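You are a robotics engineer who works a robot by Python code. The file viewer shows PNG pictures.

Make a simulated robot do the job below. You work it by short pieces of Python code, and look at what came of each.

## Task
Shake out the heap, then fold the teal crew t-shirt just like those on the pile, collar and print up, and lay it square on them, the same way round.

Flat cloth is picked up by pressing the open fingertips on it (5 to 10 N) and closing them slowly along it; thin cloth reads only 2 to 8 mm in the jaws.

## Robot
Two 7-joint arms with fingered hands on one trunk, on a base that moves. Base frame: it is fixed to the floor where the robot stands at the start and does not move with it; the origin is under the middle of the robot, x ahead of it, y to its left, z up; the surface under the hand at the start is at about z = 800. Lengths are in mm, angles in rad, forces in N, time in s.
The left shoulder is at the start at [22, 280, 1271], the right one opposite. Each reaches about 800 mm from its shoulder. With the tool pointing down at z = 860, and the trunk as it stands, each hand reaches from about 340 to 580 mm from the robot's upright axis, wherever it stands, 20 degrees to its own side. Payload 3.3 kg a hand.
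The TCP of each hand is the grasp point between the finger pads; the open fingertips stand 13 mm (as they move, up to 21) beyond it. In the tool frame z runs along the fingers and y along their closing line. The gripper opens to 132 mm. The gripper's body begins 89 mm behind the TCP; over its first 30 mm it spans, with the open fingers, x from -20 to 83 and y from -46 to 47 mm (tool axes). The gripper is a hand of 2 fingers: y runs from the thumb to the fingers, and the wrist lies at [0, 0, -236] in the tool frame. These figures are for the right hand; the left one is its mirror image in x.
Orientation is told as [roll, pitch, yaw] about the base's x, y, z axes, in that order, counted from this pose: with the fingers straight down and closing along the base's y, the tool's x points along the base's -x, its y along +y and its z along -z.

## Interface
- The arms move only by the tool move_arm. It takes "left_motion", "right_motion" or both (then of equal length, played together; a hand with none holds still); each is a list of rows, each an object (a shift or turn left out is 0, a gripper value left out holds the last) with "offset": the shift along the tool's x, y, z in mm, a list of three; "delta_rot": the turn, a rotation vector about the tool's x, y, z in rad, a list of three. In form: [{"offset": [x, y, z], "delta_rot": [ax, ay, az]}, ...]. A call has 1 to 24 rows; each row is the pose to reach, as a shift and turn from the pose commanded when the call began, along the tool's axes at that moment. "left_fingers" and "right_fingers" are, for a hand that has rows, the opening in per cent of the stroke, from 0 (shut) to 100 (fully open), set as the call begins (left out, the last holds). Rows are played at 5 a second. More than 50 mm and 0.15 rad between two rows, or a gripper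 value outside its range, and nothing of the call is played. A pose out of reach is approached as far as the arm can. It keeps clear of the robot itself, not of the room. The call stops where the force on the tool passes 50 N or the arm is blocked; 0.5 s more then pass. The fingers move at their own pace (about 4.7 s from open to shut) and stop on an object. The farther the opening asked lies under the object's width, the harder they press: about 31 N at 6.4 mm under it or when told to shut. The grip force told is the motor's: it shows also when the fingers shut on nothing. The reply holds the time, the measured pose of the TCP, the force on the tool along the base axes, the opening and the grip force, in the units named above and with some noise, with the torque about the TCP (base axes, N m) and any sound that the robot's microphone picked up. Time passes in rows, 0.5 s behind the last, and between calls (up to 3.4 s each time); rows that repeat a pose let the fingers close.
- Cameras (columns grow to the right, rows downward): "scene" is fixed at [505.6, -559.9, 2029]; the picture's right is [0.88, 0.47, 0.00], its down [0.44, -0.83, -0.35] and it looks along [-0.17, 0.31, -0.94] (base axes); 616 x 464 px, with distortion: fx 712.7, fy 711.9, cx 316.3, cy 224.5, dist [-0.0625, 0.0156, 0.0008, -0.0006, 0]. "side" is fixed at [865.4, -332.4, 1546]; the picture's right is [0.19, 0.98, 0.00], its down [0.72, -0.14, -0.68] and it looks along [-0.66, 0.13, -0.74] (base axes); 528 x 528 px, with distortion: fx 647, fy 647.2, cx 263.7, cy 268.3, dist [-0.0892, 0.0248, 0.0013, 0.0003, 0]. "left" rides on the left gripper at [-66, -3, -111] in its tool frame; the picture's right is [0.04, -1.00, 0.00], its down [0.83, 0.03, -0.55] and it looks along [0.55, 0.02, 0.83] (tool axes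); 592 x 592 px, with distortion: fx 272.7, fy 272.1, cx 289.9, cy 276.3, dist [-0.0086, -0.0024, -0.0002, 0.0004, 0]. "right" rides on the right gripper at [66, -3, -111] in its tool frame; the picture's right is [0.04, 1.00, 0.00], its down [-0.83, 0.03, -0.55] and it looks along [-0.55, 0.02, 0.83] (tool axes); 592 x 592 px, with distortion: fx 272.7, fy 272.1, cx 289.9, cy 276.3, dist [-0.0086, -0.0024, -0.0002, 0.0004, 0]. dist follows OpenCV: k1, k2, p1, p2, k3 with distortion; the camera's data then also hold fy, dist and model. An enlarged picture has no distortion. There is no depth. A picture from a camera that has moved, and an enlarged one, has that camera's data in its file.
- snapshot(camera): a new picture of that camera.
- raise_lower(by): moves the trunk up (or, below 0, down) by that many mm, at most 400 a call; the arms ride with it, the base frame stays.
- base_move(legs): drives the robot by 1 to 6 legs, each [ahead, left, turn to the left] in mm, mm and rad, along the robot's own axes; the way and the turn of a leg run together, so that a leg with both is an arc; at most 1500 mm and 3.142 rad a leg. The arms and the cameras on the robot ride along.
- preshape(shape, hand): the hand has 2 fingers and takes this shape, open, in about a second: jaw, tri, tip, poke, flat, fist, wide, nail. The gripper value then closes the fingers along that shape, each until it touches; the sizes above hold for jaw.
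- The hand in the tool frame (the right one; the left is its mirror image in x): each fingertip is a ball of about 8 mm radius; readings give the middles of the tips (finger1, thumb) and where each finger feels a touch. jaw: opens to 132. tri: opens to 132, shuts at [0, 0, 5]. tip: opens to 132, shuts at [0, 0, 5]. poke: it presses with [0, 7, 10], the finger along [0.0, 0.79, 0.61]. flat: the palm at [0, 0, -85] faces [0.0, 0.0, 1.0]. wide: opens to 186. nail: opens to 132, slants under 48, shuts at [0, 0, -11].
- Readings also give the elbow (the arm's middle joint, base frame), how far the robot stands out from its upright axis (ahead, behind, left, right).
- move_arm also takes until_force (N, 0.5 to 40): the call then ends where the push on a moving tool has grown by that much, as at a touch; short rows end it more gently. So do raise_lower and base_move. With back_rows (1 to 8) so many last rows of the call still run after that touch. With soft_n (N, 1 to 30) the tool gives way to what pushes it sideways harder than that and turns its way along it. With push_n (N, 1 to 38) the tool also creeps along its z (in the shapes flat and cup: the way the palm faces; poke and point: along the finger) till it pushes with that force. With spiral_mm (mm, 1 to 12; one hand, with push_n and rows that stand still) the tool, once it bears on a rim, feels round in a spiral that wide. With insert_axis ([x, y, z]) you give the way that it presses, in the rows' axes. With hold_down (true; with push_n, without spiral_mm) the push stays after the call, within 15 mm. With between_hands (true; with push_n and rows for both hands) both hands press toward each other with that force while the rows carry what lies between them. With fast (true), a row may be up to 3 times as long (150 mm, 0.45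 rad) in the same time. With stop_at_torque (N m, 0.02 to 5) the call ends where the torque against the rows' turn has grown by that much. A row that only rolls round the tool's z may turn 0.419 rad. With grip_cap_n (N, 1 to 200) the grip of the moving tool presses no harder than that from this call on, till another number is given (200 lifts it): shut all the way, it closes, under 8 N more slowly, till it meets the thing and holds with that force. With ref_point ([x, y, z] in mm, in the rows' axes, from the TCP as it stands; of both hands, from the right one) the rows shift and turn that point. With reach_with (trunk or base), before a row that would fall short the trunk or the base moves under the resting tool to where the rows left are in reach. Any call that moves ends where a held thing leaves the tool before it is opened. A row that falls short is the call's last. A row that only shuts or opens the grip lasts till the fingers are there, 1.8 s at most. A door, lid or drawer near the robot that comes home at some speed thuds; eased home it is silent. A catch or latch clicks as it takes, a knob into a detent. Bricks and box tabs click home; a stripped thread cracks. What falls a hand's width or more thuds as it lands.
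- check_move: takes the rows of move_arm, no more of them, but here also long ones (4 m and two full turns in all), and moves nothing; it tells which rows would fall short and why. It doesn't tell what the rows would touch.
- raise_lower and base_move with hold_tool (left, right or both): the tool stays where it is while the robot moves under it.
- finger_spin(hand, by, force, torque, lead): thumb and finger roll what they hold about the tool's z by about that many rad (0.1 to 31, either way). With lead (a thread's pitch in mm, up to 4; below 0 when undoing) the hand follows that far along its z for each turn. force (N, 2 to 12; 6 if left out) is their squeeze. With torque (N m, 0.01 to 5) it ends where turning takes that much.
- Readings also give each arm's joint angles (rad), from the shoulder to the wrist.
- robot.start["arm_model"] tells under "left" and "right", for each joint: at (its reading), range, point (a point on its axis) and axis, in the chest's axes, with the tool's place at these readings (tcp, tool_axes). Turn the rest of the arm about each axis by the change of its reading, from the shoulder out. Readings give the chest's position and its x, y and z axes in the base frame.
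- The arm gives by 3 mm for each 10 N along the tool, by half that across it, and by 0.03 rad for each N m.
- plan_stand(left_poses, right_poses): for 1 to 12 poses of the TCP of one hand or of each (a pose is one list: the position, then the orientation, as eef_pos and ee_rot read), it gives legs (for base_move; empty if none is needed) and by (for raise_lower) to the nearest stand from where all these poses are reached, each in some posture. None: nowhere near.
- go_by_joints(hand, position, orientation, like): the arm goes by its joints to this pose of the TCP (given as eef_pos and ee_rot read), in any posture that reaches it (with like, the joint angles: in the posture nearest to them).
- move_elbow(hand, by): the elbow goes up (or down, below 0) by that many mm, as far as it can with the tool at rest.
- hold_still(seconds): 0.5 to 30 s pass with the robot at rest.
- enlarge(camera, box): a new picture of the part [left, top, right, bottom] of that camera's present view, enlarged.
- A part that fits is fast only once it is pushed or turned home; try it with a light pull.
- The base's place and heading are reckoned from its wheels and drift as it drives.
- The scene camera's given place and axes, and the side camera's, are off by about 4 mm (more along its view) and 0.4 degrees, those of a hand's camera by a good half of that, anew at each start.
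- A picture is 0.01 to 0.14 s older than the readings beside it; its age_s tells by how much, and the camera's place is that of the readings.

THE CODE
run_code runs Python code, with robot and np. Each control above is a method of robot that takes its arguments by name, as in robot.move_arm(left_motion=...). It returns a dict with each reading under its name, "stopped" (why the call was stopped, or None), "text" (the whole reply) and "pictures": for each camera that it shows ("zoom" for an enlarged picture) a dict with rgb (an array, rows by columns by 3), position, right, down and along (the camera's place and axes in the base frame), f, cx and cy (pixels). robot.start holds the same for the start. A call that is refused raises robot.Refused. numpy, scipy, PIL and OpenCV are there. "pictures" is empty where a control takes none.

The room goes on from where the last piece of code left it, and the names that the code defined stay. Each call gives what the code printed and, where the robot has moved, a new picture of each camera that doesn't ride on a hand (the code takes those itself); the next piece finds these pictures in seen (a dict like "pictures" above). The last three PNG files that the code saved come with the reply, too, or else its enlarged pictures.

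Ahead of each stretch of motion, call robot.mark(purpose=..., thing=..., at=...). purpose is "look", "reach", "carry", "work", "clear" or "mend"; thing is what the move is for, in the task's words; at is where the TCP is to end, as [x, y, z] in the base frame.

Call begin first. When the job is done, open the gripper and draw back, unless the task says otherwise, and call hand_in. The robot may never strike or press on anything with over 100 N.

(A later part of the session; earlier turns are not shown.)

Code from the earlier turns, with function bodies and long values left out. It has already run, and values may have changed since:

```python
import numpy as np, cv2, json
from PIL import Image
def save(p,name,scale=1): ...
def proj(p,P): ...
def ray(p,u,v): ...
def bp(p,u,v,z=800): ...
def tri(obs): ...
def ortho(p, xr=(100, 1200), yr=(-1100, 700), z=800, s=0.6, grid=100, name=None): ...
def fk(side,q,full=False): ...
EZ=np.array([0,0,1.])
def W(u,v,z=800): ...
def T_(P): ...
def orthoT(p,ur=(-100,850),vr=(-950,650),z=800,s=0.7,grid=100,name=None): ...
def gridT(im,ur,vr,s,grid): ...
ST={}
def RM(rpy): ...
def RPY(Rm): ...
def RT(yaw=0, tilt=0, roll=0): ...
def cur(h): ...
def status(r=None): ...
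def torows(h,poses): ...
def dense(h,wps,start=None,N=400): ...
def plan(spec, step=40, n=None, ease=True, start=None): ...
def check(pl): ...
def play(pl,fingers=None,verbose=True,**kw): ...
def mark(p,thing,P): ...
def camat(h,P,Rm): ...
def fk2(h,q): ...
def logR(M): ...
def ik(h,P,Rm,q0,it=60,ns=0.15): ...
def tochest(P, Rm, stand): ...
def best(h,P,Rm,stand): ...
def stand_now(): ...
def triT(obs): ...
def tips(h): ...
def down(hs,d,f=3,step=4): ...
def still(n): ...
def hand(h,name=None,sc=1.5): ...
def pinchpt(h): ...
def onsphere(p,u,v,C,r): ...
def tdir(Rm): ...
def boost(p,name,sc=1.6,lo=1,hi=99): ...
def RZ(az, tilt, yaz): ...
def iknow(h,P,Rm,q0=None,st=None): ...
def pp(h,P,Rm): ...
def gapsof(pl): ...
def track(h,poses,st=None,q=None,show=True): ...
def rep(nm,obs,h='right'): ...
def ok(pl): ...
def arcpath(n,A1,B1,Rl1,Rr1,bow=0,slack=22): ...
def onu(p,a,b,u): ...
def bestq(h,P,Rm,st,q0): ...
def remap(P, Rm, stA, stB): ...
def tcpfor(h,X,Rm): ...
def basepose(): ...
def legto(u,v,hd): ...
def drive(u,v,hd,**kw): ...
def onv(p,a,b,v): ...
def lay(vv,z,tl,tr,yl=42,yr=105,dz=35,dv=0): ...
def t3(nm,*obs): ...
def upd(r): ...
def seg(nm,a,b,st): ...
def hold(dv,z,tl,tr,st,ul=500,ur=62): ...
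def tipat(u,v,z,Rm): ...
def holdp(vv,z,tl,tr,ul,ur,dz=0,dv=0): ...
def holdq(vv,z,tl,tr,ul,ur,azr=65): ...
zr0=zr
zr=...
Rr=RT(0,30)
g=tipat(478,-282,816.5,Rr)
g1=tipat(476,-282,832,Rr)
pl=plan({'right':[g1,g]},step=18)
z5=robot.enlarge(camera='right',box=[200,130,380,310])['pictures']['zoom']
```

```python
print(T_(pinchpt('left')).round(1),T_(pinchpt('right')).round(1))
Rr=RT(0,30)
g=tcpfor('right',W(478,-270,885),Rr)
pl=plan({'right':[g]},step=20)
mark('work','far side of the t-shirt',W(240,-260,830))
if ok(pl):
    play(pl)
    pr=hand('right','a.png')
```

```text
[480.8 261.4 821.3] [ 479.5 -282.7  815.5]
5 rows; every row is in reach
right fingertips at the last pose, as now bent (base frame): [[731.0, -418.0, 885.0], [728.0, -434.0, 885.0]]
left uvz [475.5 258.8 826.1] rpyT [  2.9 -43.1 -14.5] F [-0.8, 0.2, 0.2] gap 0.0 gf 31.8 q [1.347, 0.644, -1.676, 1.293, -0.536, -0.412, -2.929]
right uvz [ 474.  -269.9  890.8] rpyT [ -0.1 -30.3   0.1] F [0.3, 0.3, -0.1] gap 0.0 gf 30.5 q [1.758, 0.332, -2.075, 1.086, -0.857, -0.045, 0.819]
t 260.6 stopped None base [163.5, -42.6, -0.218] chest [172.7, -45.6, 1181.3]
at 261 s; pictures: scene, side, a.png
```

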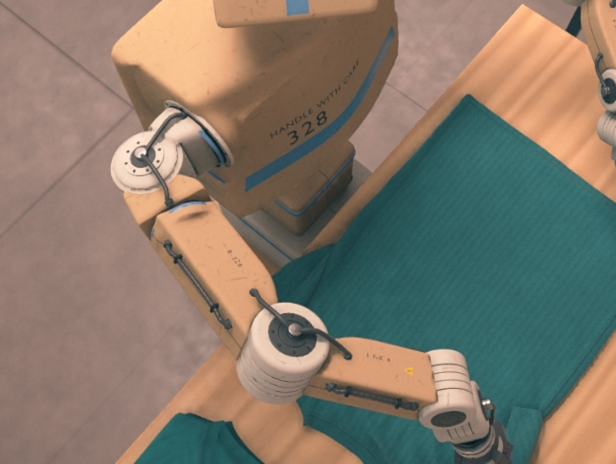

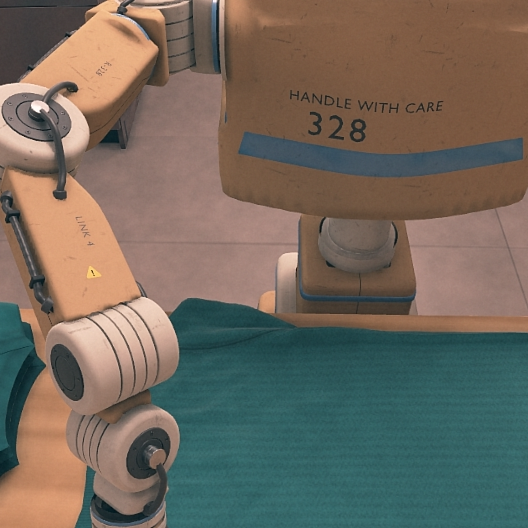

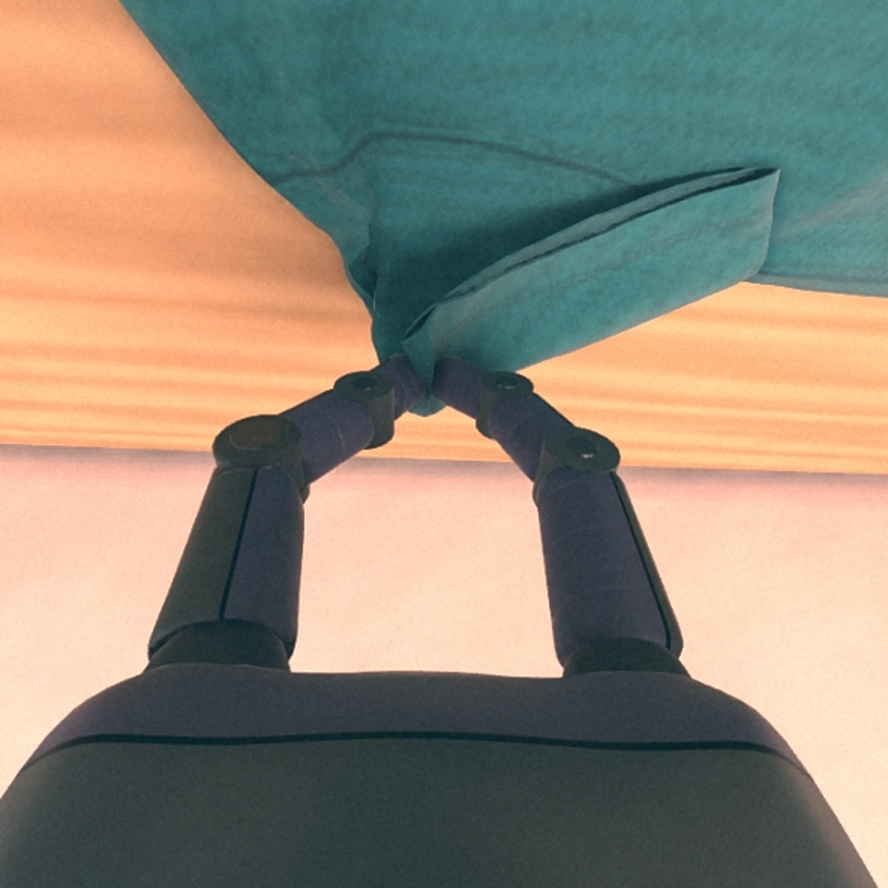

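```python
pL=hand('left'); ps=hand('scene'); pd=hand('side')
a=orthoT(pL,(-50,650),(-550,450),803,0.9,50,'a.png')
b=orthoT(pr,(-50,650),(-550,450),803,0.9,50,'b.png')
c=orthoT(ps,(-50,650),(-550,450),803,0.9,50,'c.png')
```

```text
at 261 s; pictures: a.png, b.png, c.png
```

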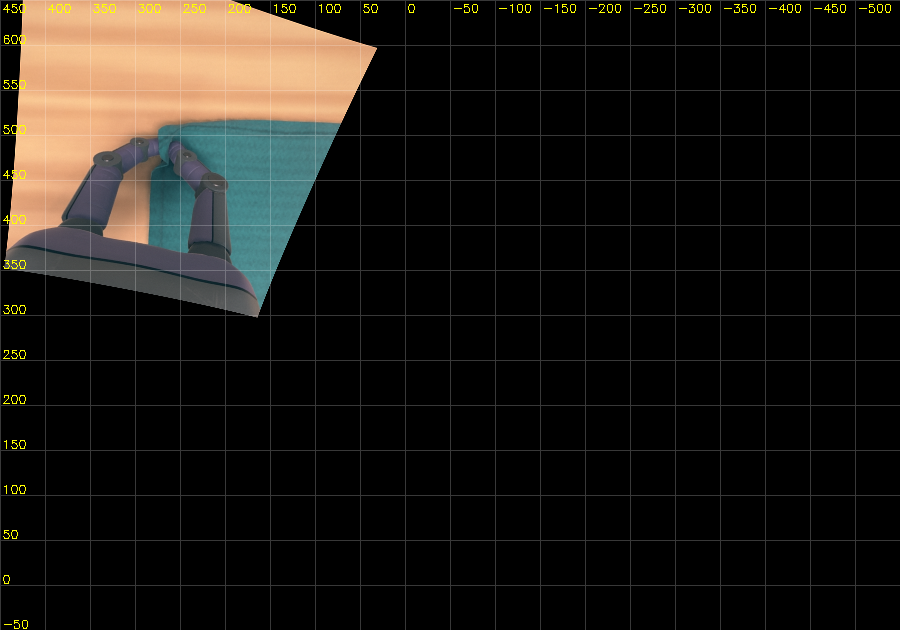

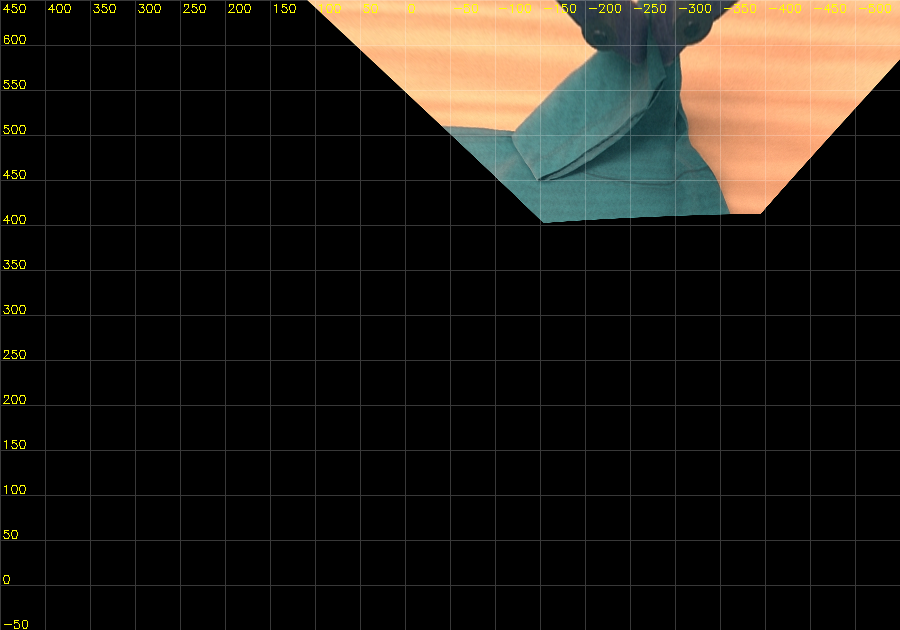

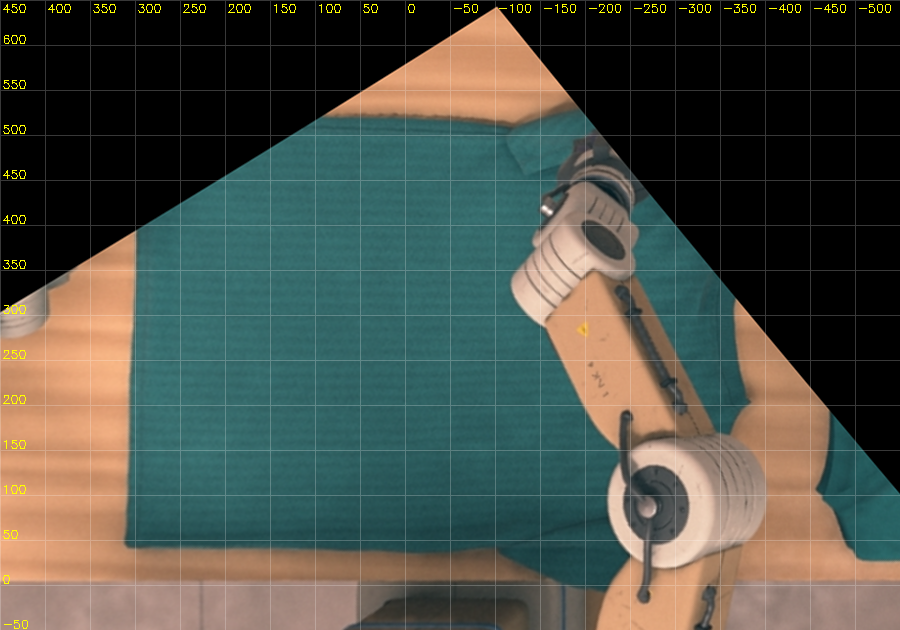

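```python
print(tdir(cur('left')[1]))
def farfold(tl,azl=-10,yl=78,tr=24):
    L=[(455,261,858),(418,261,874),(385,261,864),(362,261,836)]
    R=[(450,-262,945),(400,-260,976),(305,-260,933),(243,-260,840)]
    fr=[.25,.5,.75,1]
    return {'left':[tcpfor('left',W(*p),RZ(-10+(azl+10)*f,43+(tl-43)*f,78+(yl-78)*f)) for p,f in zip(L,fr)],
            'right':[tcpfor('right',W(*p),RT(0,30+(tr-30)*f)) for p,f in zip(R,fr)]}
for tl,azl,yl in [(43,-10,78),(55,-10,78),(55,-5,85),(62,-5,85),(62,0,90)]:
    pl=plan(farfold(tl,azl,yl),step=22)
    print(tl,azl,yl); track('left',pl['left']); 
track('right',pl['right']); print(gapsof(pl))
```

```text
[ 0.63469855 -0.25528518 -0.72937455]
43 -10 78
left maxerr 0.0 minmargin 0.34 qend [ 1.48  0.88 -1.96  1.92 -0.53 -0.71 -2.64]
55 -10 78
left maxerr 0.0 minmargin 0.03 qend [ 1.53  0.86 -2.37  1.97  0.2  -0.86 -2.98]
55 -5 85
left maxerr 0.0 minmargin 0.17 qend [ 1.48  0.84 -2.28  1.98  0.11 -0.98 -2.83]
62 -5 85
left maxerr 9.0 minmargin 0.00 qend [ 1.51  0.71 -2.57  1.94  0.6  -1.03 -3.  ]
62 0 90
left maxerr 0.2 minmargin 0.00 qend [ 1.48  0.65 -2.57  1.94  0.67 -1.16 -3.  ]
right maxerr 0.0 minmargin 0.33 qend [ 1.76  0.62 -2.1   2.18 -1.09 -0.51  1.47]
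[534, 532, 530, 529, 530, 531, 531, 530, 530, 531, 531, 531, 532, 532, 533, 533, 534]
at 261 s; pictures: none, as the robot has not moved
```

```python
pl=plan(farfold(55,-5,85),step=20)
if ok(pl):
    play(pl)
    pL=hand('left'); pr=hand('right'); ps=hand('scene')
    save(pL,'a.png',1.5); save(pr,'b.png',1.5)
    c=orthoT(ps,(-50,650),(-550,450),803,0.9,50,'c.png')
```

```text
19 rows; every row is in reach
left fingertips at the last pose, as now bent (base frame): [[726.0, 125.0, 836.0], [721.0, 111.0, 837.0]]
right fingertips at the last pose, as now bent (base frame): [[504.0, -360.0, 839.0], [500.0, -376.0, 840.0]]
left uvz [356.2 258.1 840.6] rpyT [  0.3 -54.8  -5.6] F [-0.7, -0.2, -0.1] gap 0.0 gf 30.8 q [1.276, 0.939, -1.944, 1.995, 0.056, -0.962, -3.021]
right uvz [ 239.9 -258.5  845.7] rpyT [  0.4 -24.   -0.1] F [0.3, 0.1, 0.1] gap 0.0 gf 31.3 q [1.791, 0.621, -2.077, 2.192, -1.119, -0.517, 1.489]
t 265.1 stopped None base [163.5, -42.6, -0.218] chest [171.3, -45.3, 1181.1]
at 265 s; pictures: scene, side, a.png, b.png, c.png
```

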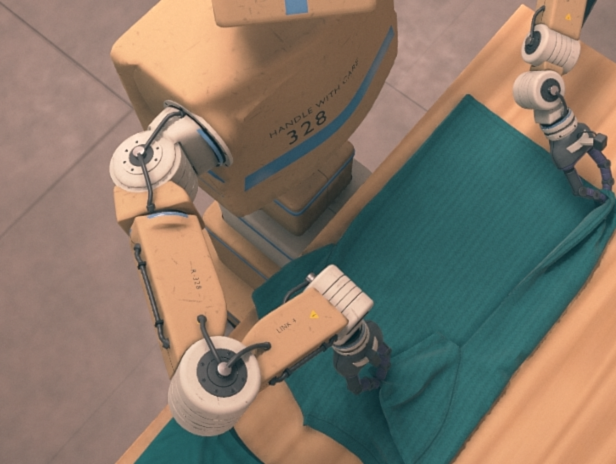

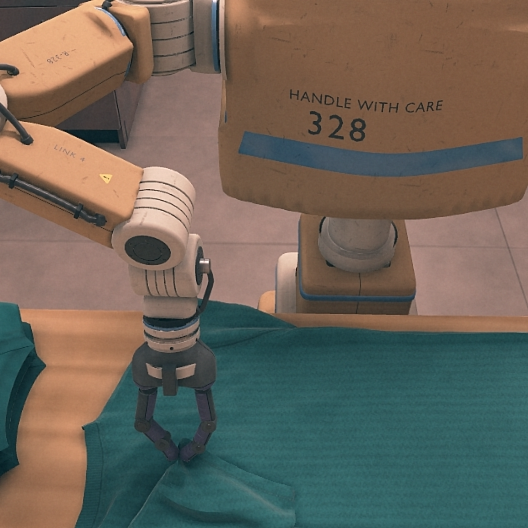

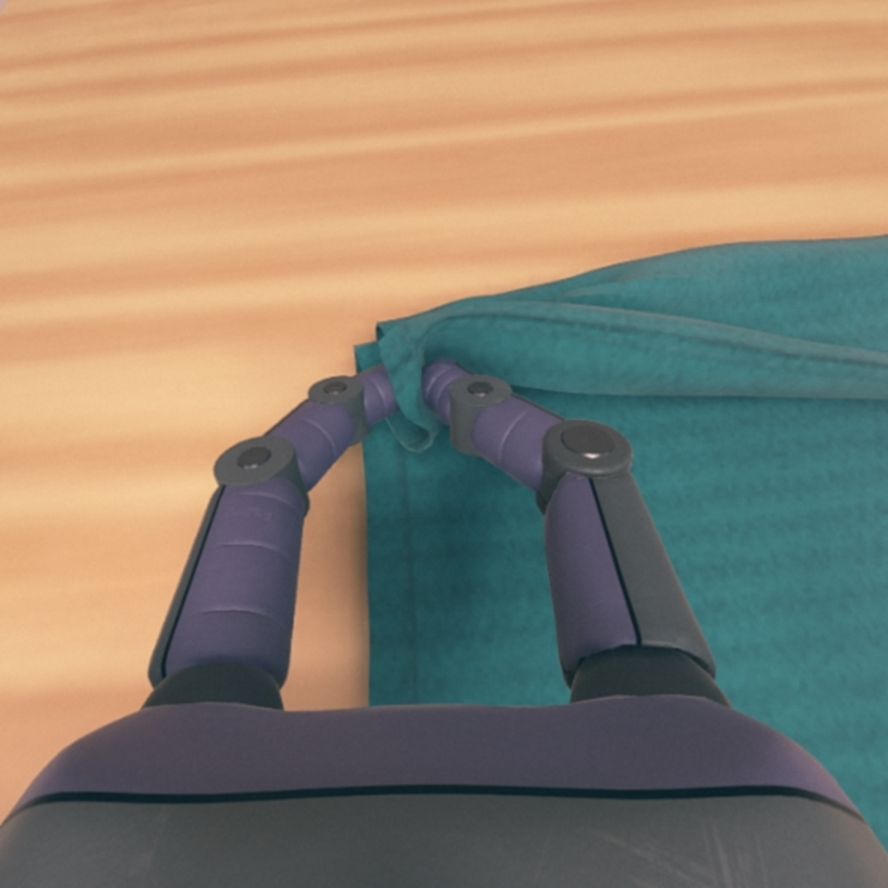

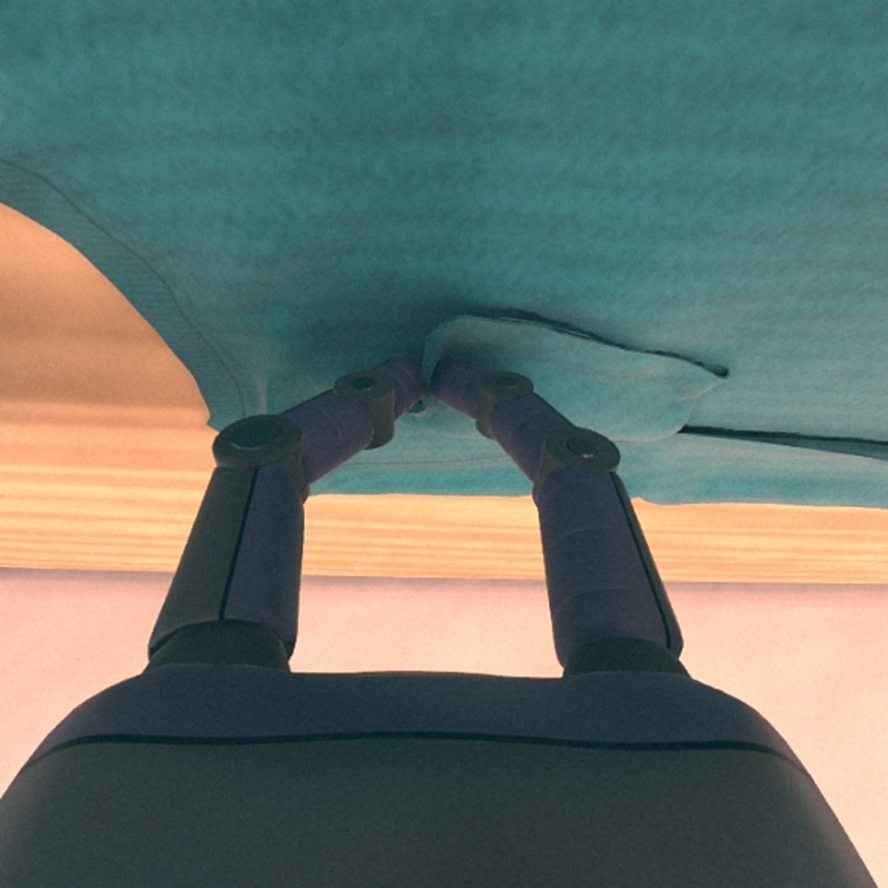

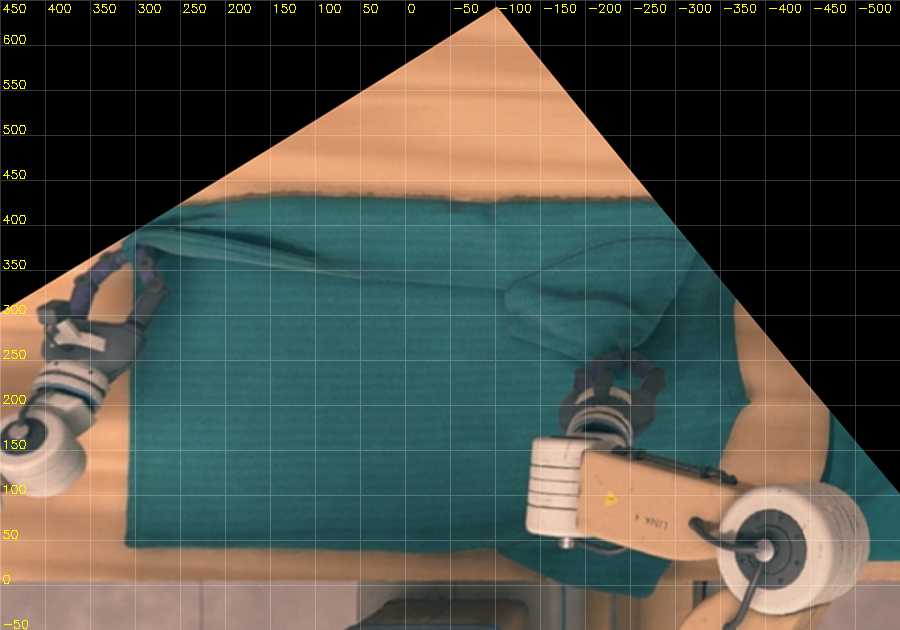

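```python
spec={'left':[tcpfor('left',W(356,262,824),RZ(-5,54,85))],'right':[tcpfor('right',W(218,-256,822),RT(0,21))]}
pl=plan(spec,step=8)
if ok(pl):
    play(pl)
    pL=hand('left'); ps=hand('scene')
    save(pL,'a.png',1.5)
    zs=robot.enlarge(camera='scene',box=[260,100,616,464])['pictures']['zoom']; save(zs,'b.png',1.6)
    c=orthoT(ps,(-50,650),(-550,450),803,0.9,50,'c.png')
```

```text
5 rows; every row is in reach
left fingertips at the last pose, as now bent (base frame): [[721.0, 127.0, 823.0], [716.0, 113.0, 824.0]]
right fingertips at the last pose, as now bent (base frame): [[481.0, -352.0, 821.0], [477.0, -368.0, 822.0]]
left uvz [350.1 258.7 827.7] rpyT [ -0.4 -54.3  -4.6] F [-0.8, 0.0, 0.2] gap 0.0 gf 31.2 q [1.267, 0.925, -1.993, 1.981, 0.122, -0.965, -3.035]
right uvz [ 215.5 -255.3  827.9] rpyT [ -0.1 -21.2  -0. ] F [0.6, 0.6, 0.4] gap 0.0 gf 31.0 q [1.749, 0.592, -2.091, 2.22, -1.138, -0.531, 1.548]
t 266.7 stopped None base [163.5, -42.6, -0.218] chest [171.2, -45.3, 1181.1]
at 267 s; pictures: scene, side, a.png, b.png, c.png
```

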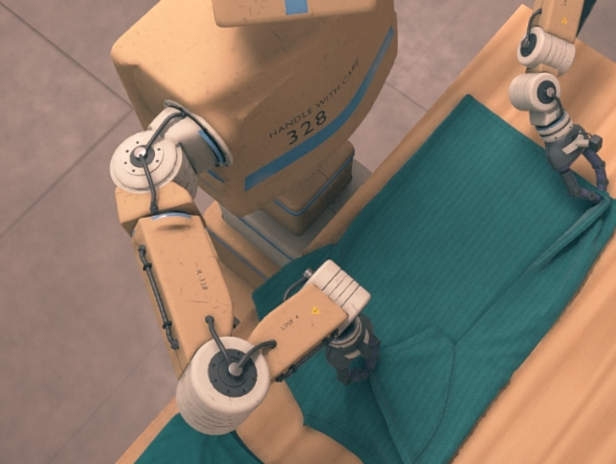

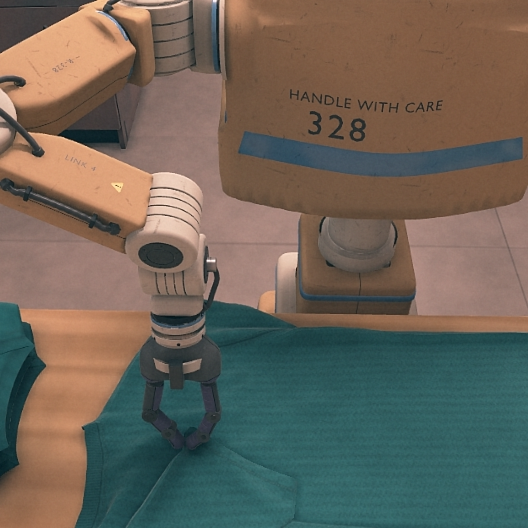

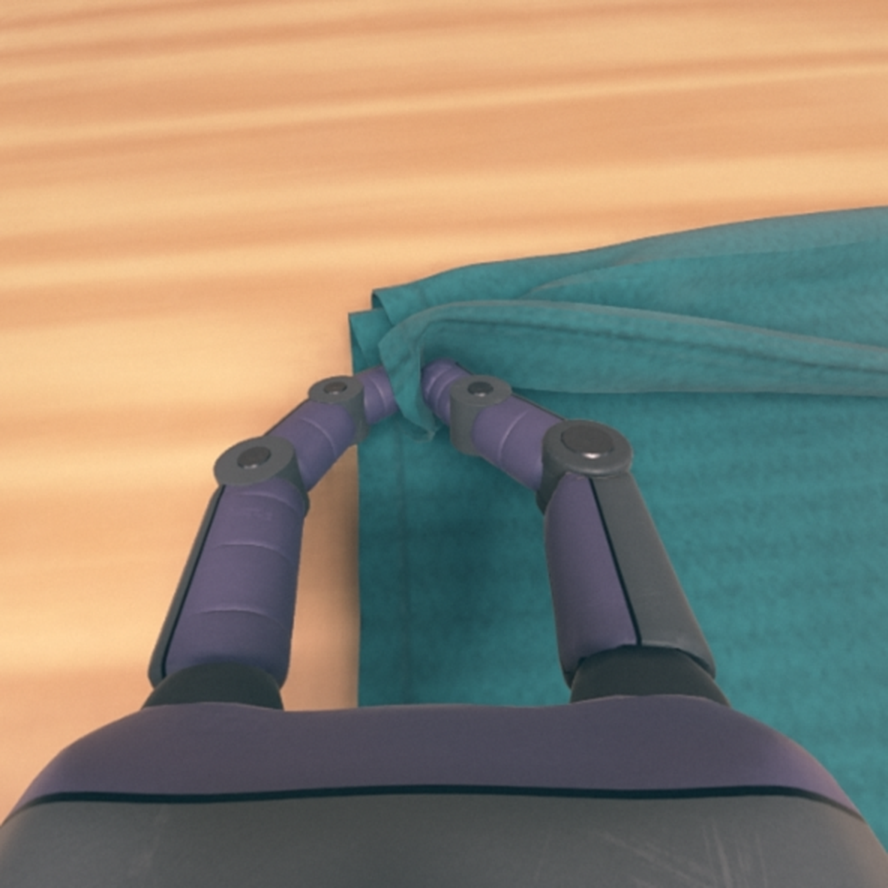

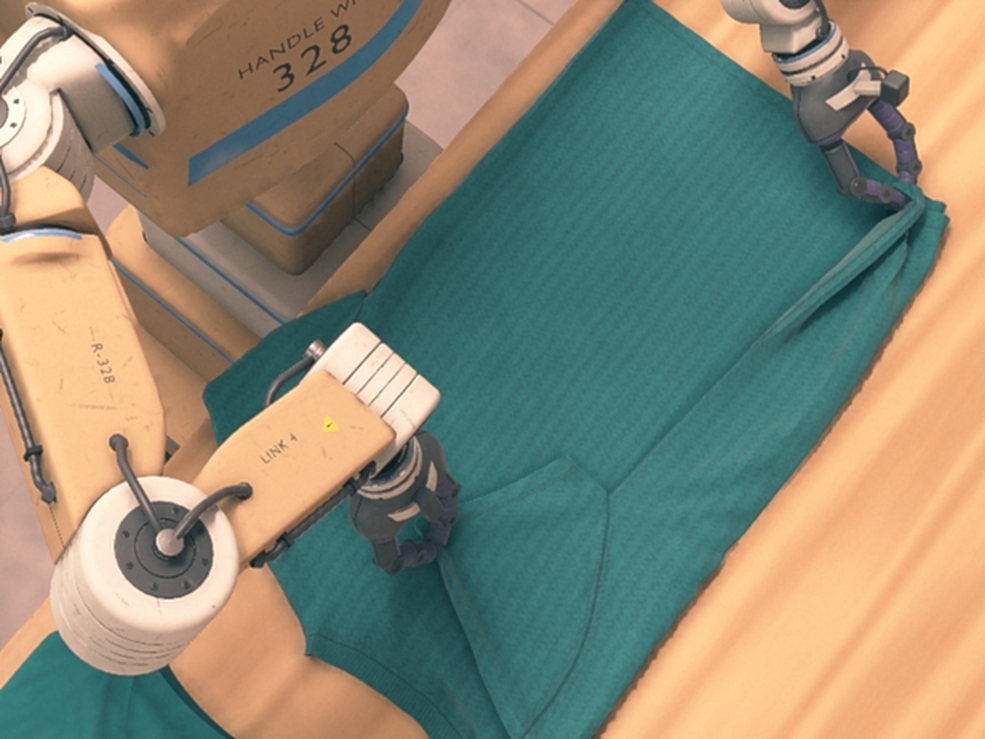

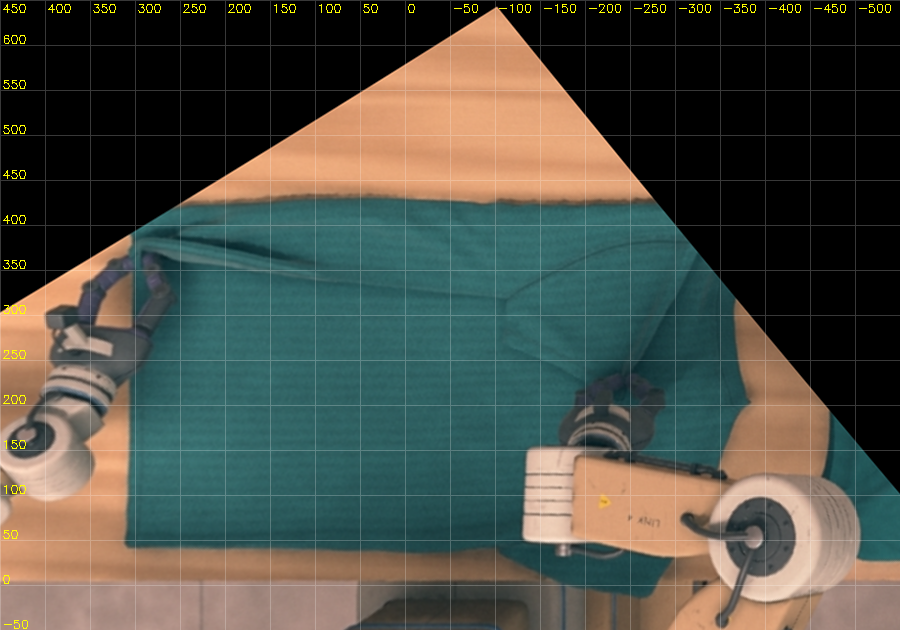

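```python
Pl,Rl=cur('left'); Pr,Rr=cur('right')
pre={'left':tipat(200,270,930,RT(0,20)),'right':tipat(150,-260,950,RT(0,5))}
mark('clear','far side of the t-shirt',pre['right'][0])
r=upd(robot.move_arm(left_motion=still(4),right_motion=still(4),left_fingers=32,right_fingers=32)); status()
pL=hand('left','a.png')
spec={'left':[(Pl-Rl[:,2]*35+EZ*10,Rl),pre['left']],'right':[(Pr+EZ*45,Rr),pre['right']]}
pl=plan(spec,step=35)
track('left',pl['left']); track('right',pl['right'])
if ok(pl):
    play(pl)
    ps=hand('scene')
    zs=robot.enlarge(camera='scene',box=[260,100,616,464])['pictures']['zoom']; save(zs,'b.png',1.6)
    pr=hand('right','c.png')
```

```text
left uvz [350.1 258.7 827.7] rpyT [ -0.4 -54.3  -4.6] F [-0.7, 0.0, 0.0] gap 44.2 gf 0.0 q [1.267, 0.925, -1.993, 1.981, 0.12, -0.965, -3.035]
right uvz [ 215.7 -255.2  828.1] rpyT [ -0.1 -21.2   0. ] F [0.2, 0.0, 0.1] gap 43.8 gf 0.0 q [1.749, 0.592, -2.091, 2.22, -1.138, -0.529, 1.548]
t 268.3 stopped None base [163.5, -42.6, -0.218] chest [171.3, -45.3, 1181.0]
left maxerr 0.0 minmargin 0.06 qend [ 2.2   0.75 -2.17  2.45 -1.16 -0.17 -1.52]
right maxerr 0.0 minmargin 0.16 qend [ 2.27  0.63 -2.12  2.36 -1.12  0.23  1.63]
9 rows; every row is in reach
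left fingertips at the last pose, as now bent (base frame): [[573.0, 187.0, 930.0], [561.0, 129.0, 931.0]]
right fingertips at the last pose, as now bent (base frame): [[417.0, -322.0, 950.0], [405.0, -379.0, 951.0]]
left uvz [198.3 269.5 934.8] rpyT [  0.1 -19.8   0.1] F [-0.4, 0.2, 0.0] gap 43.8 gf 0.0 q [2.135, 0.798, -2.019, 2.463, -1.278, -0.159, -1.515]
right uvz [ 149.2 -260.1  955.2] rpyT [-0.  -4.7  0.1] F [0.5, -0.2, 0.1] gap 43.8 gf 0.1 q [2.206, 0.665, -1.96, 2.37, -1.241, 0.244, 1.653]
t 271.2 stopped None base [163.5, -42.6, -0.218] chest [170.8, -45.5, 1180.9]
at 271 s; pictures: scene, side, a.png, b.png, c.png
```

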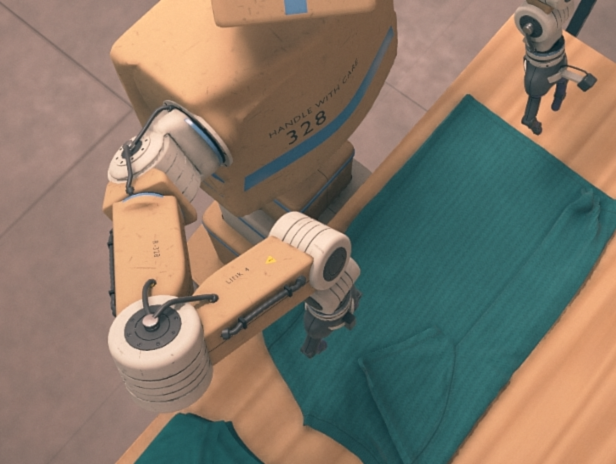

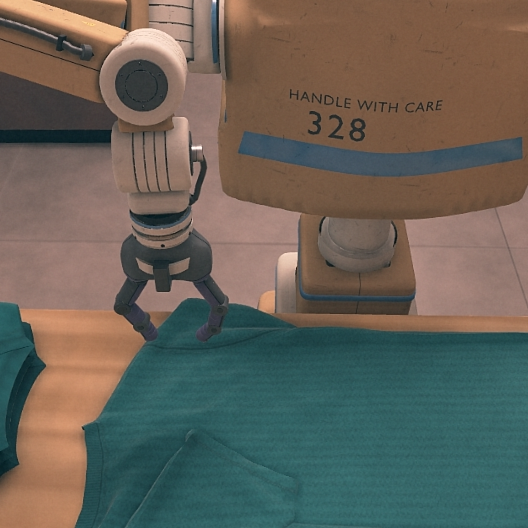

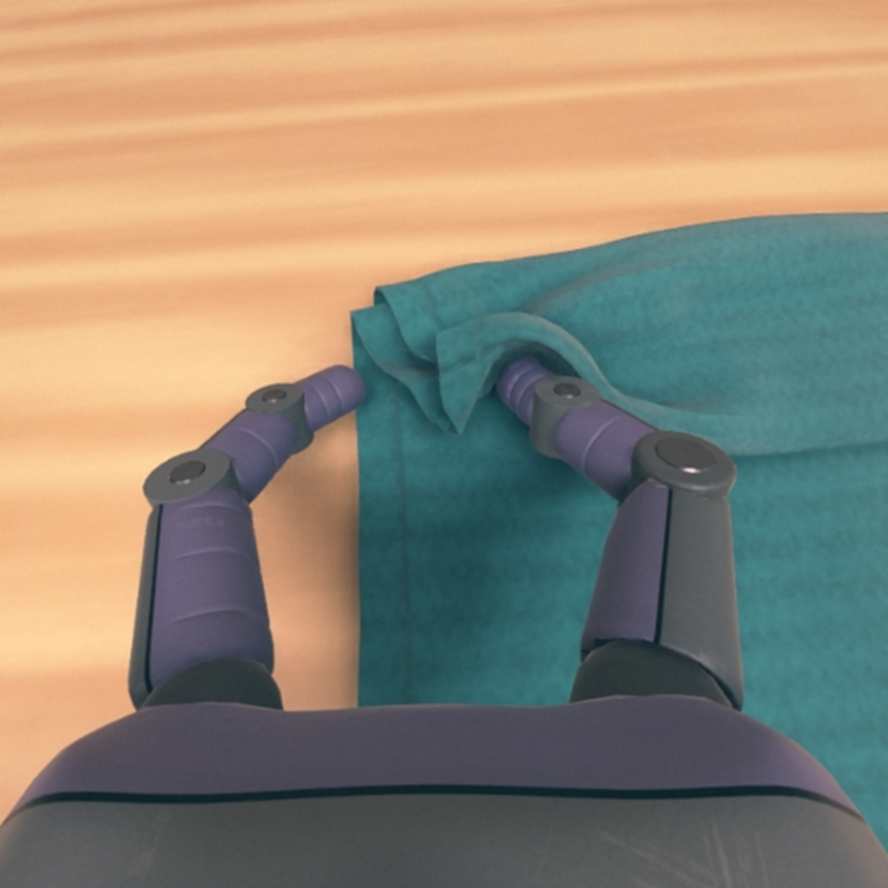

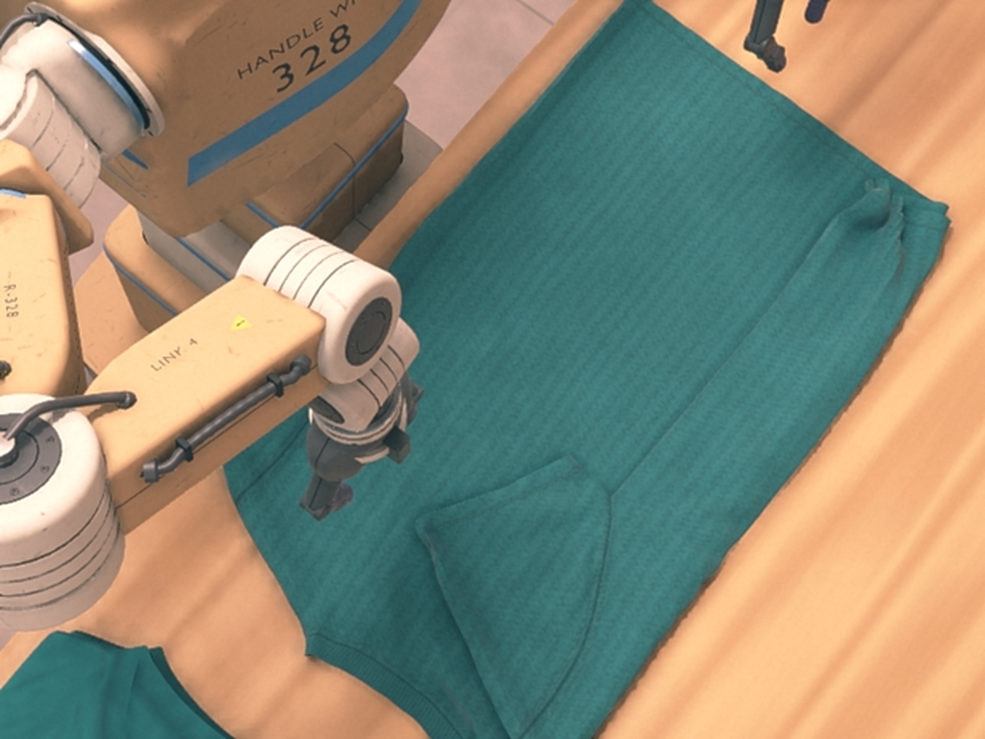

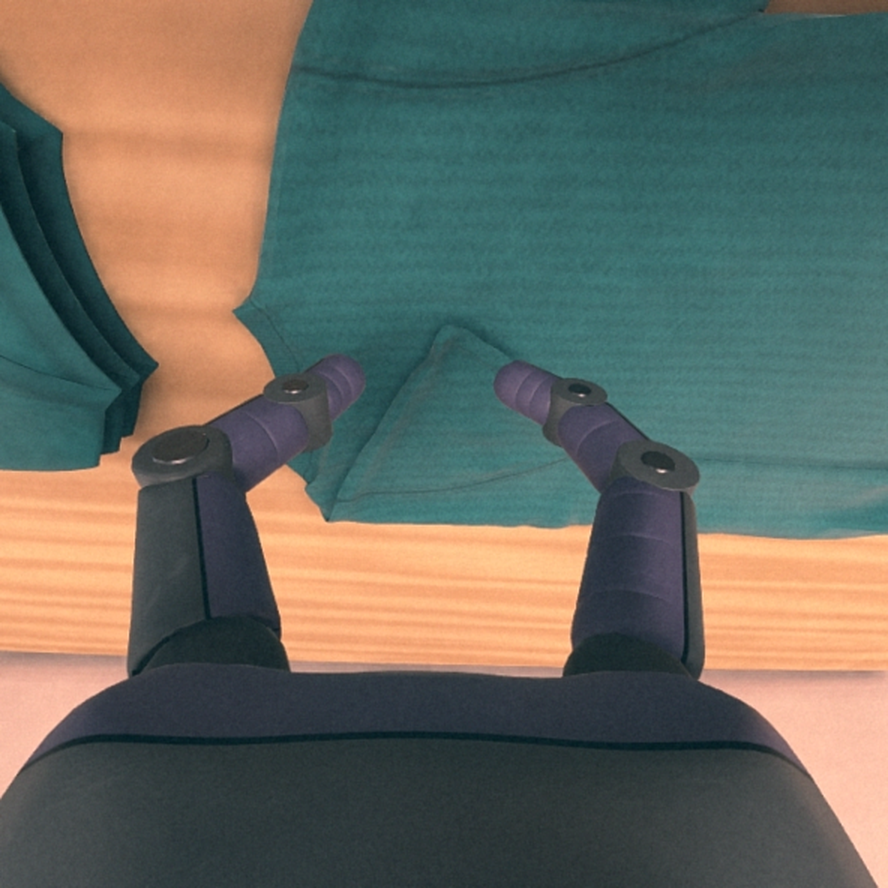

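```python
mark('reach','near side of the t-shirt',W(10,-260,950))
drive(-295,-5,0); status()
pL=hand('left','a.png'); pr=hand('right','b.png'); ps=hand('scene')
c=orthoT(ps,(-100,500),(-550,450),803,0.95,50,'c.png')
```

```text
base [-2.999e+02 -5.500e+00 -2.000e-01] None
left uvz [ 53.7 276.2 934.3] rpyT [  0.1 -19.8   0.7] F [-0.4, 0.2, 0.2] gap 43.8 gf 0.0 q [2.133, 0.799, -2.019, 2.463, -1.276, -0.161, -1.517]
right uvz [   9.8 -254.3  955.1] rpyT [ 0.  -4.7  0.5] F [0.4, 0.2, 0.3] gap 43.8 gf 0.0 q [2.206, 0.665, -1.96, 2.368, -1.241, 0.244, 1.651]
t 273.2 stopped None base [22.1, -10.2, -0.207] chest [32.4, -13.7, 1180.9]
at 273 s; pictures: scene, side, a.png, b.png, c.png
```

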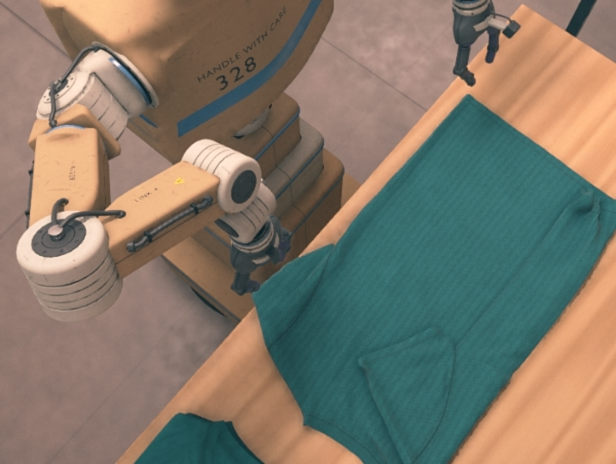

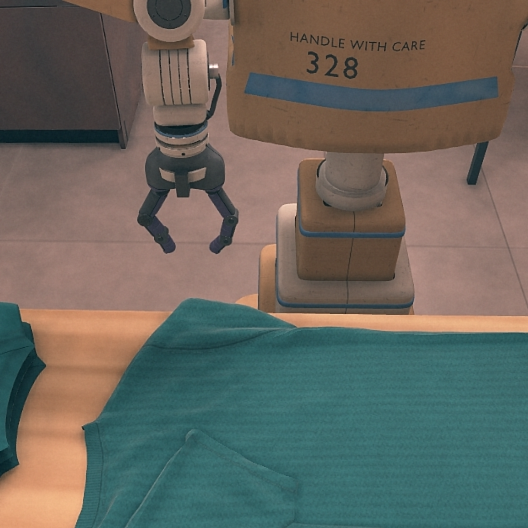

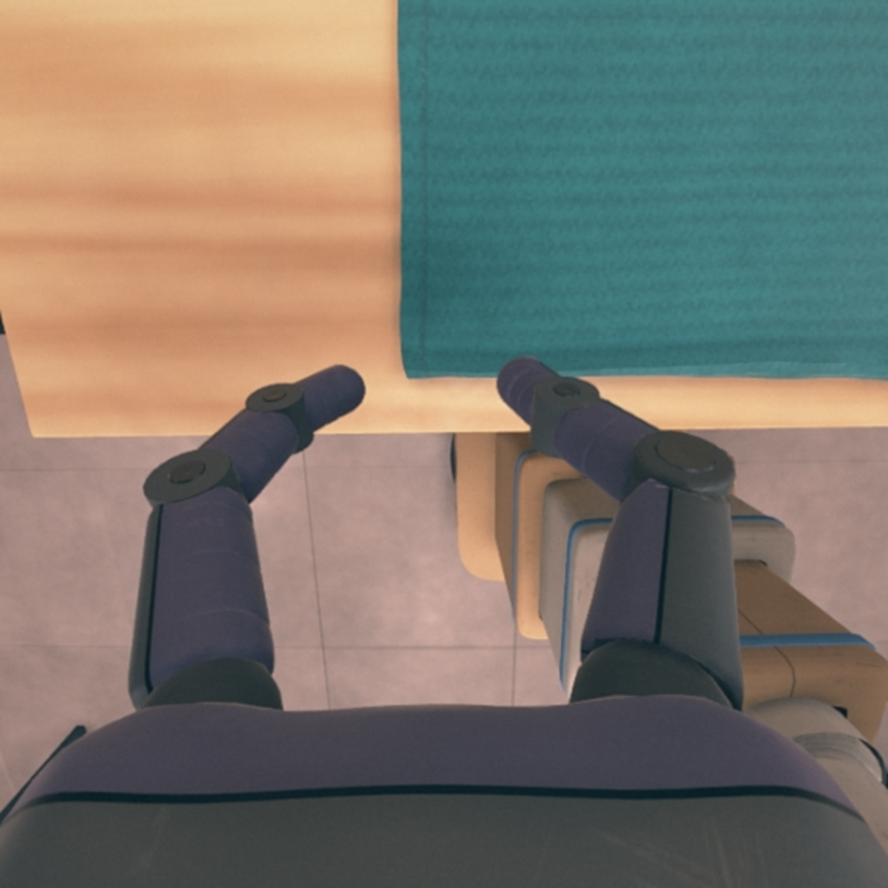

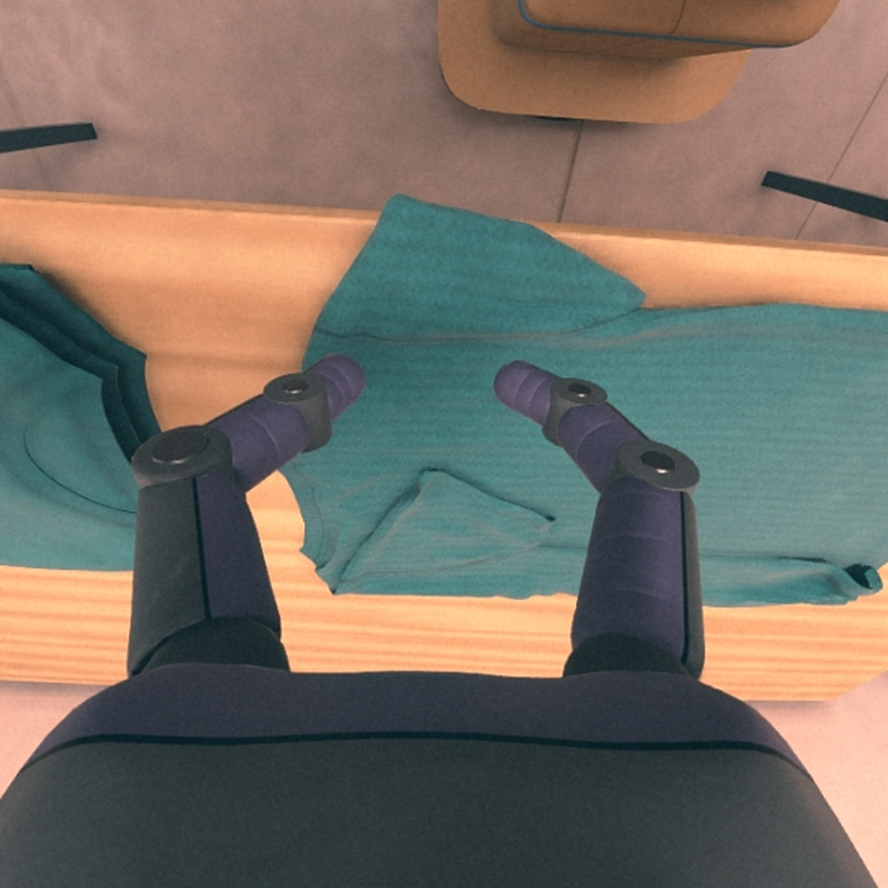

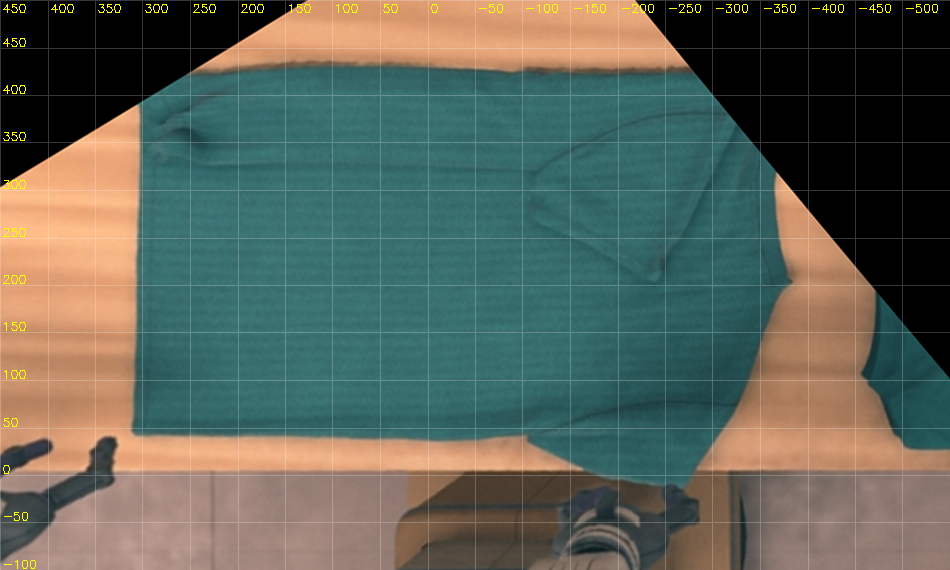

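```python
zn=robot.enlarge(camera='right',box=[200,90,440,270])['pictures']['zoom']; save(zn,'a.png',1.6)
zd=robot.enlarge(camera='side',box=[130,270,310,380])['pictures']['zoom']; save(zd,'b.png',1.8)
A=orthoT(pL,(-50,250),(100,400),802,1.6,25); B=orthoT(pr,(-50,250),(-520,-60),802,1.6,25)
Image.fromarray(np.hstack([A,B])).save('c.png')
```

```text
at 273 s; pictures: a.png, b.png, c.png
```

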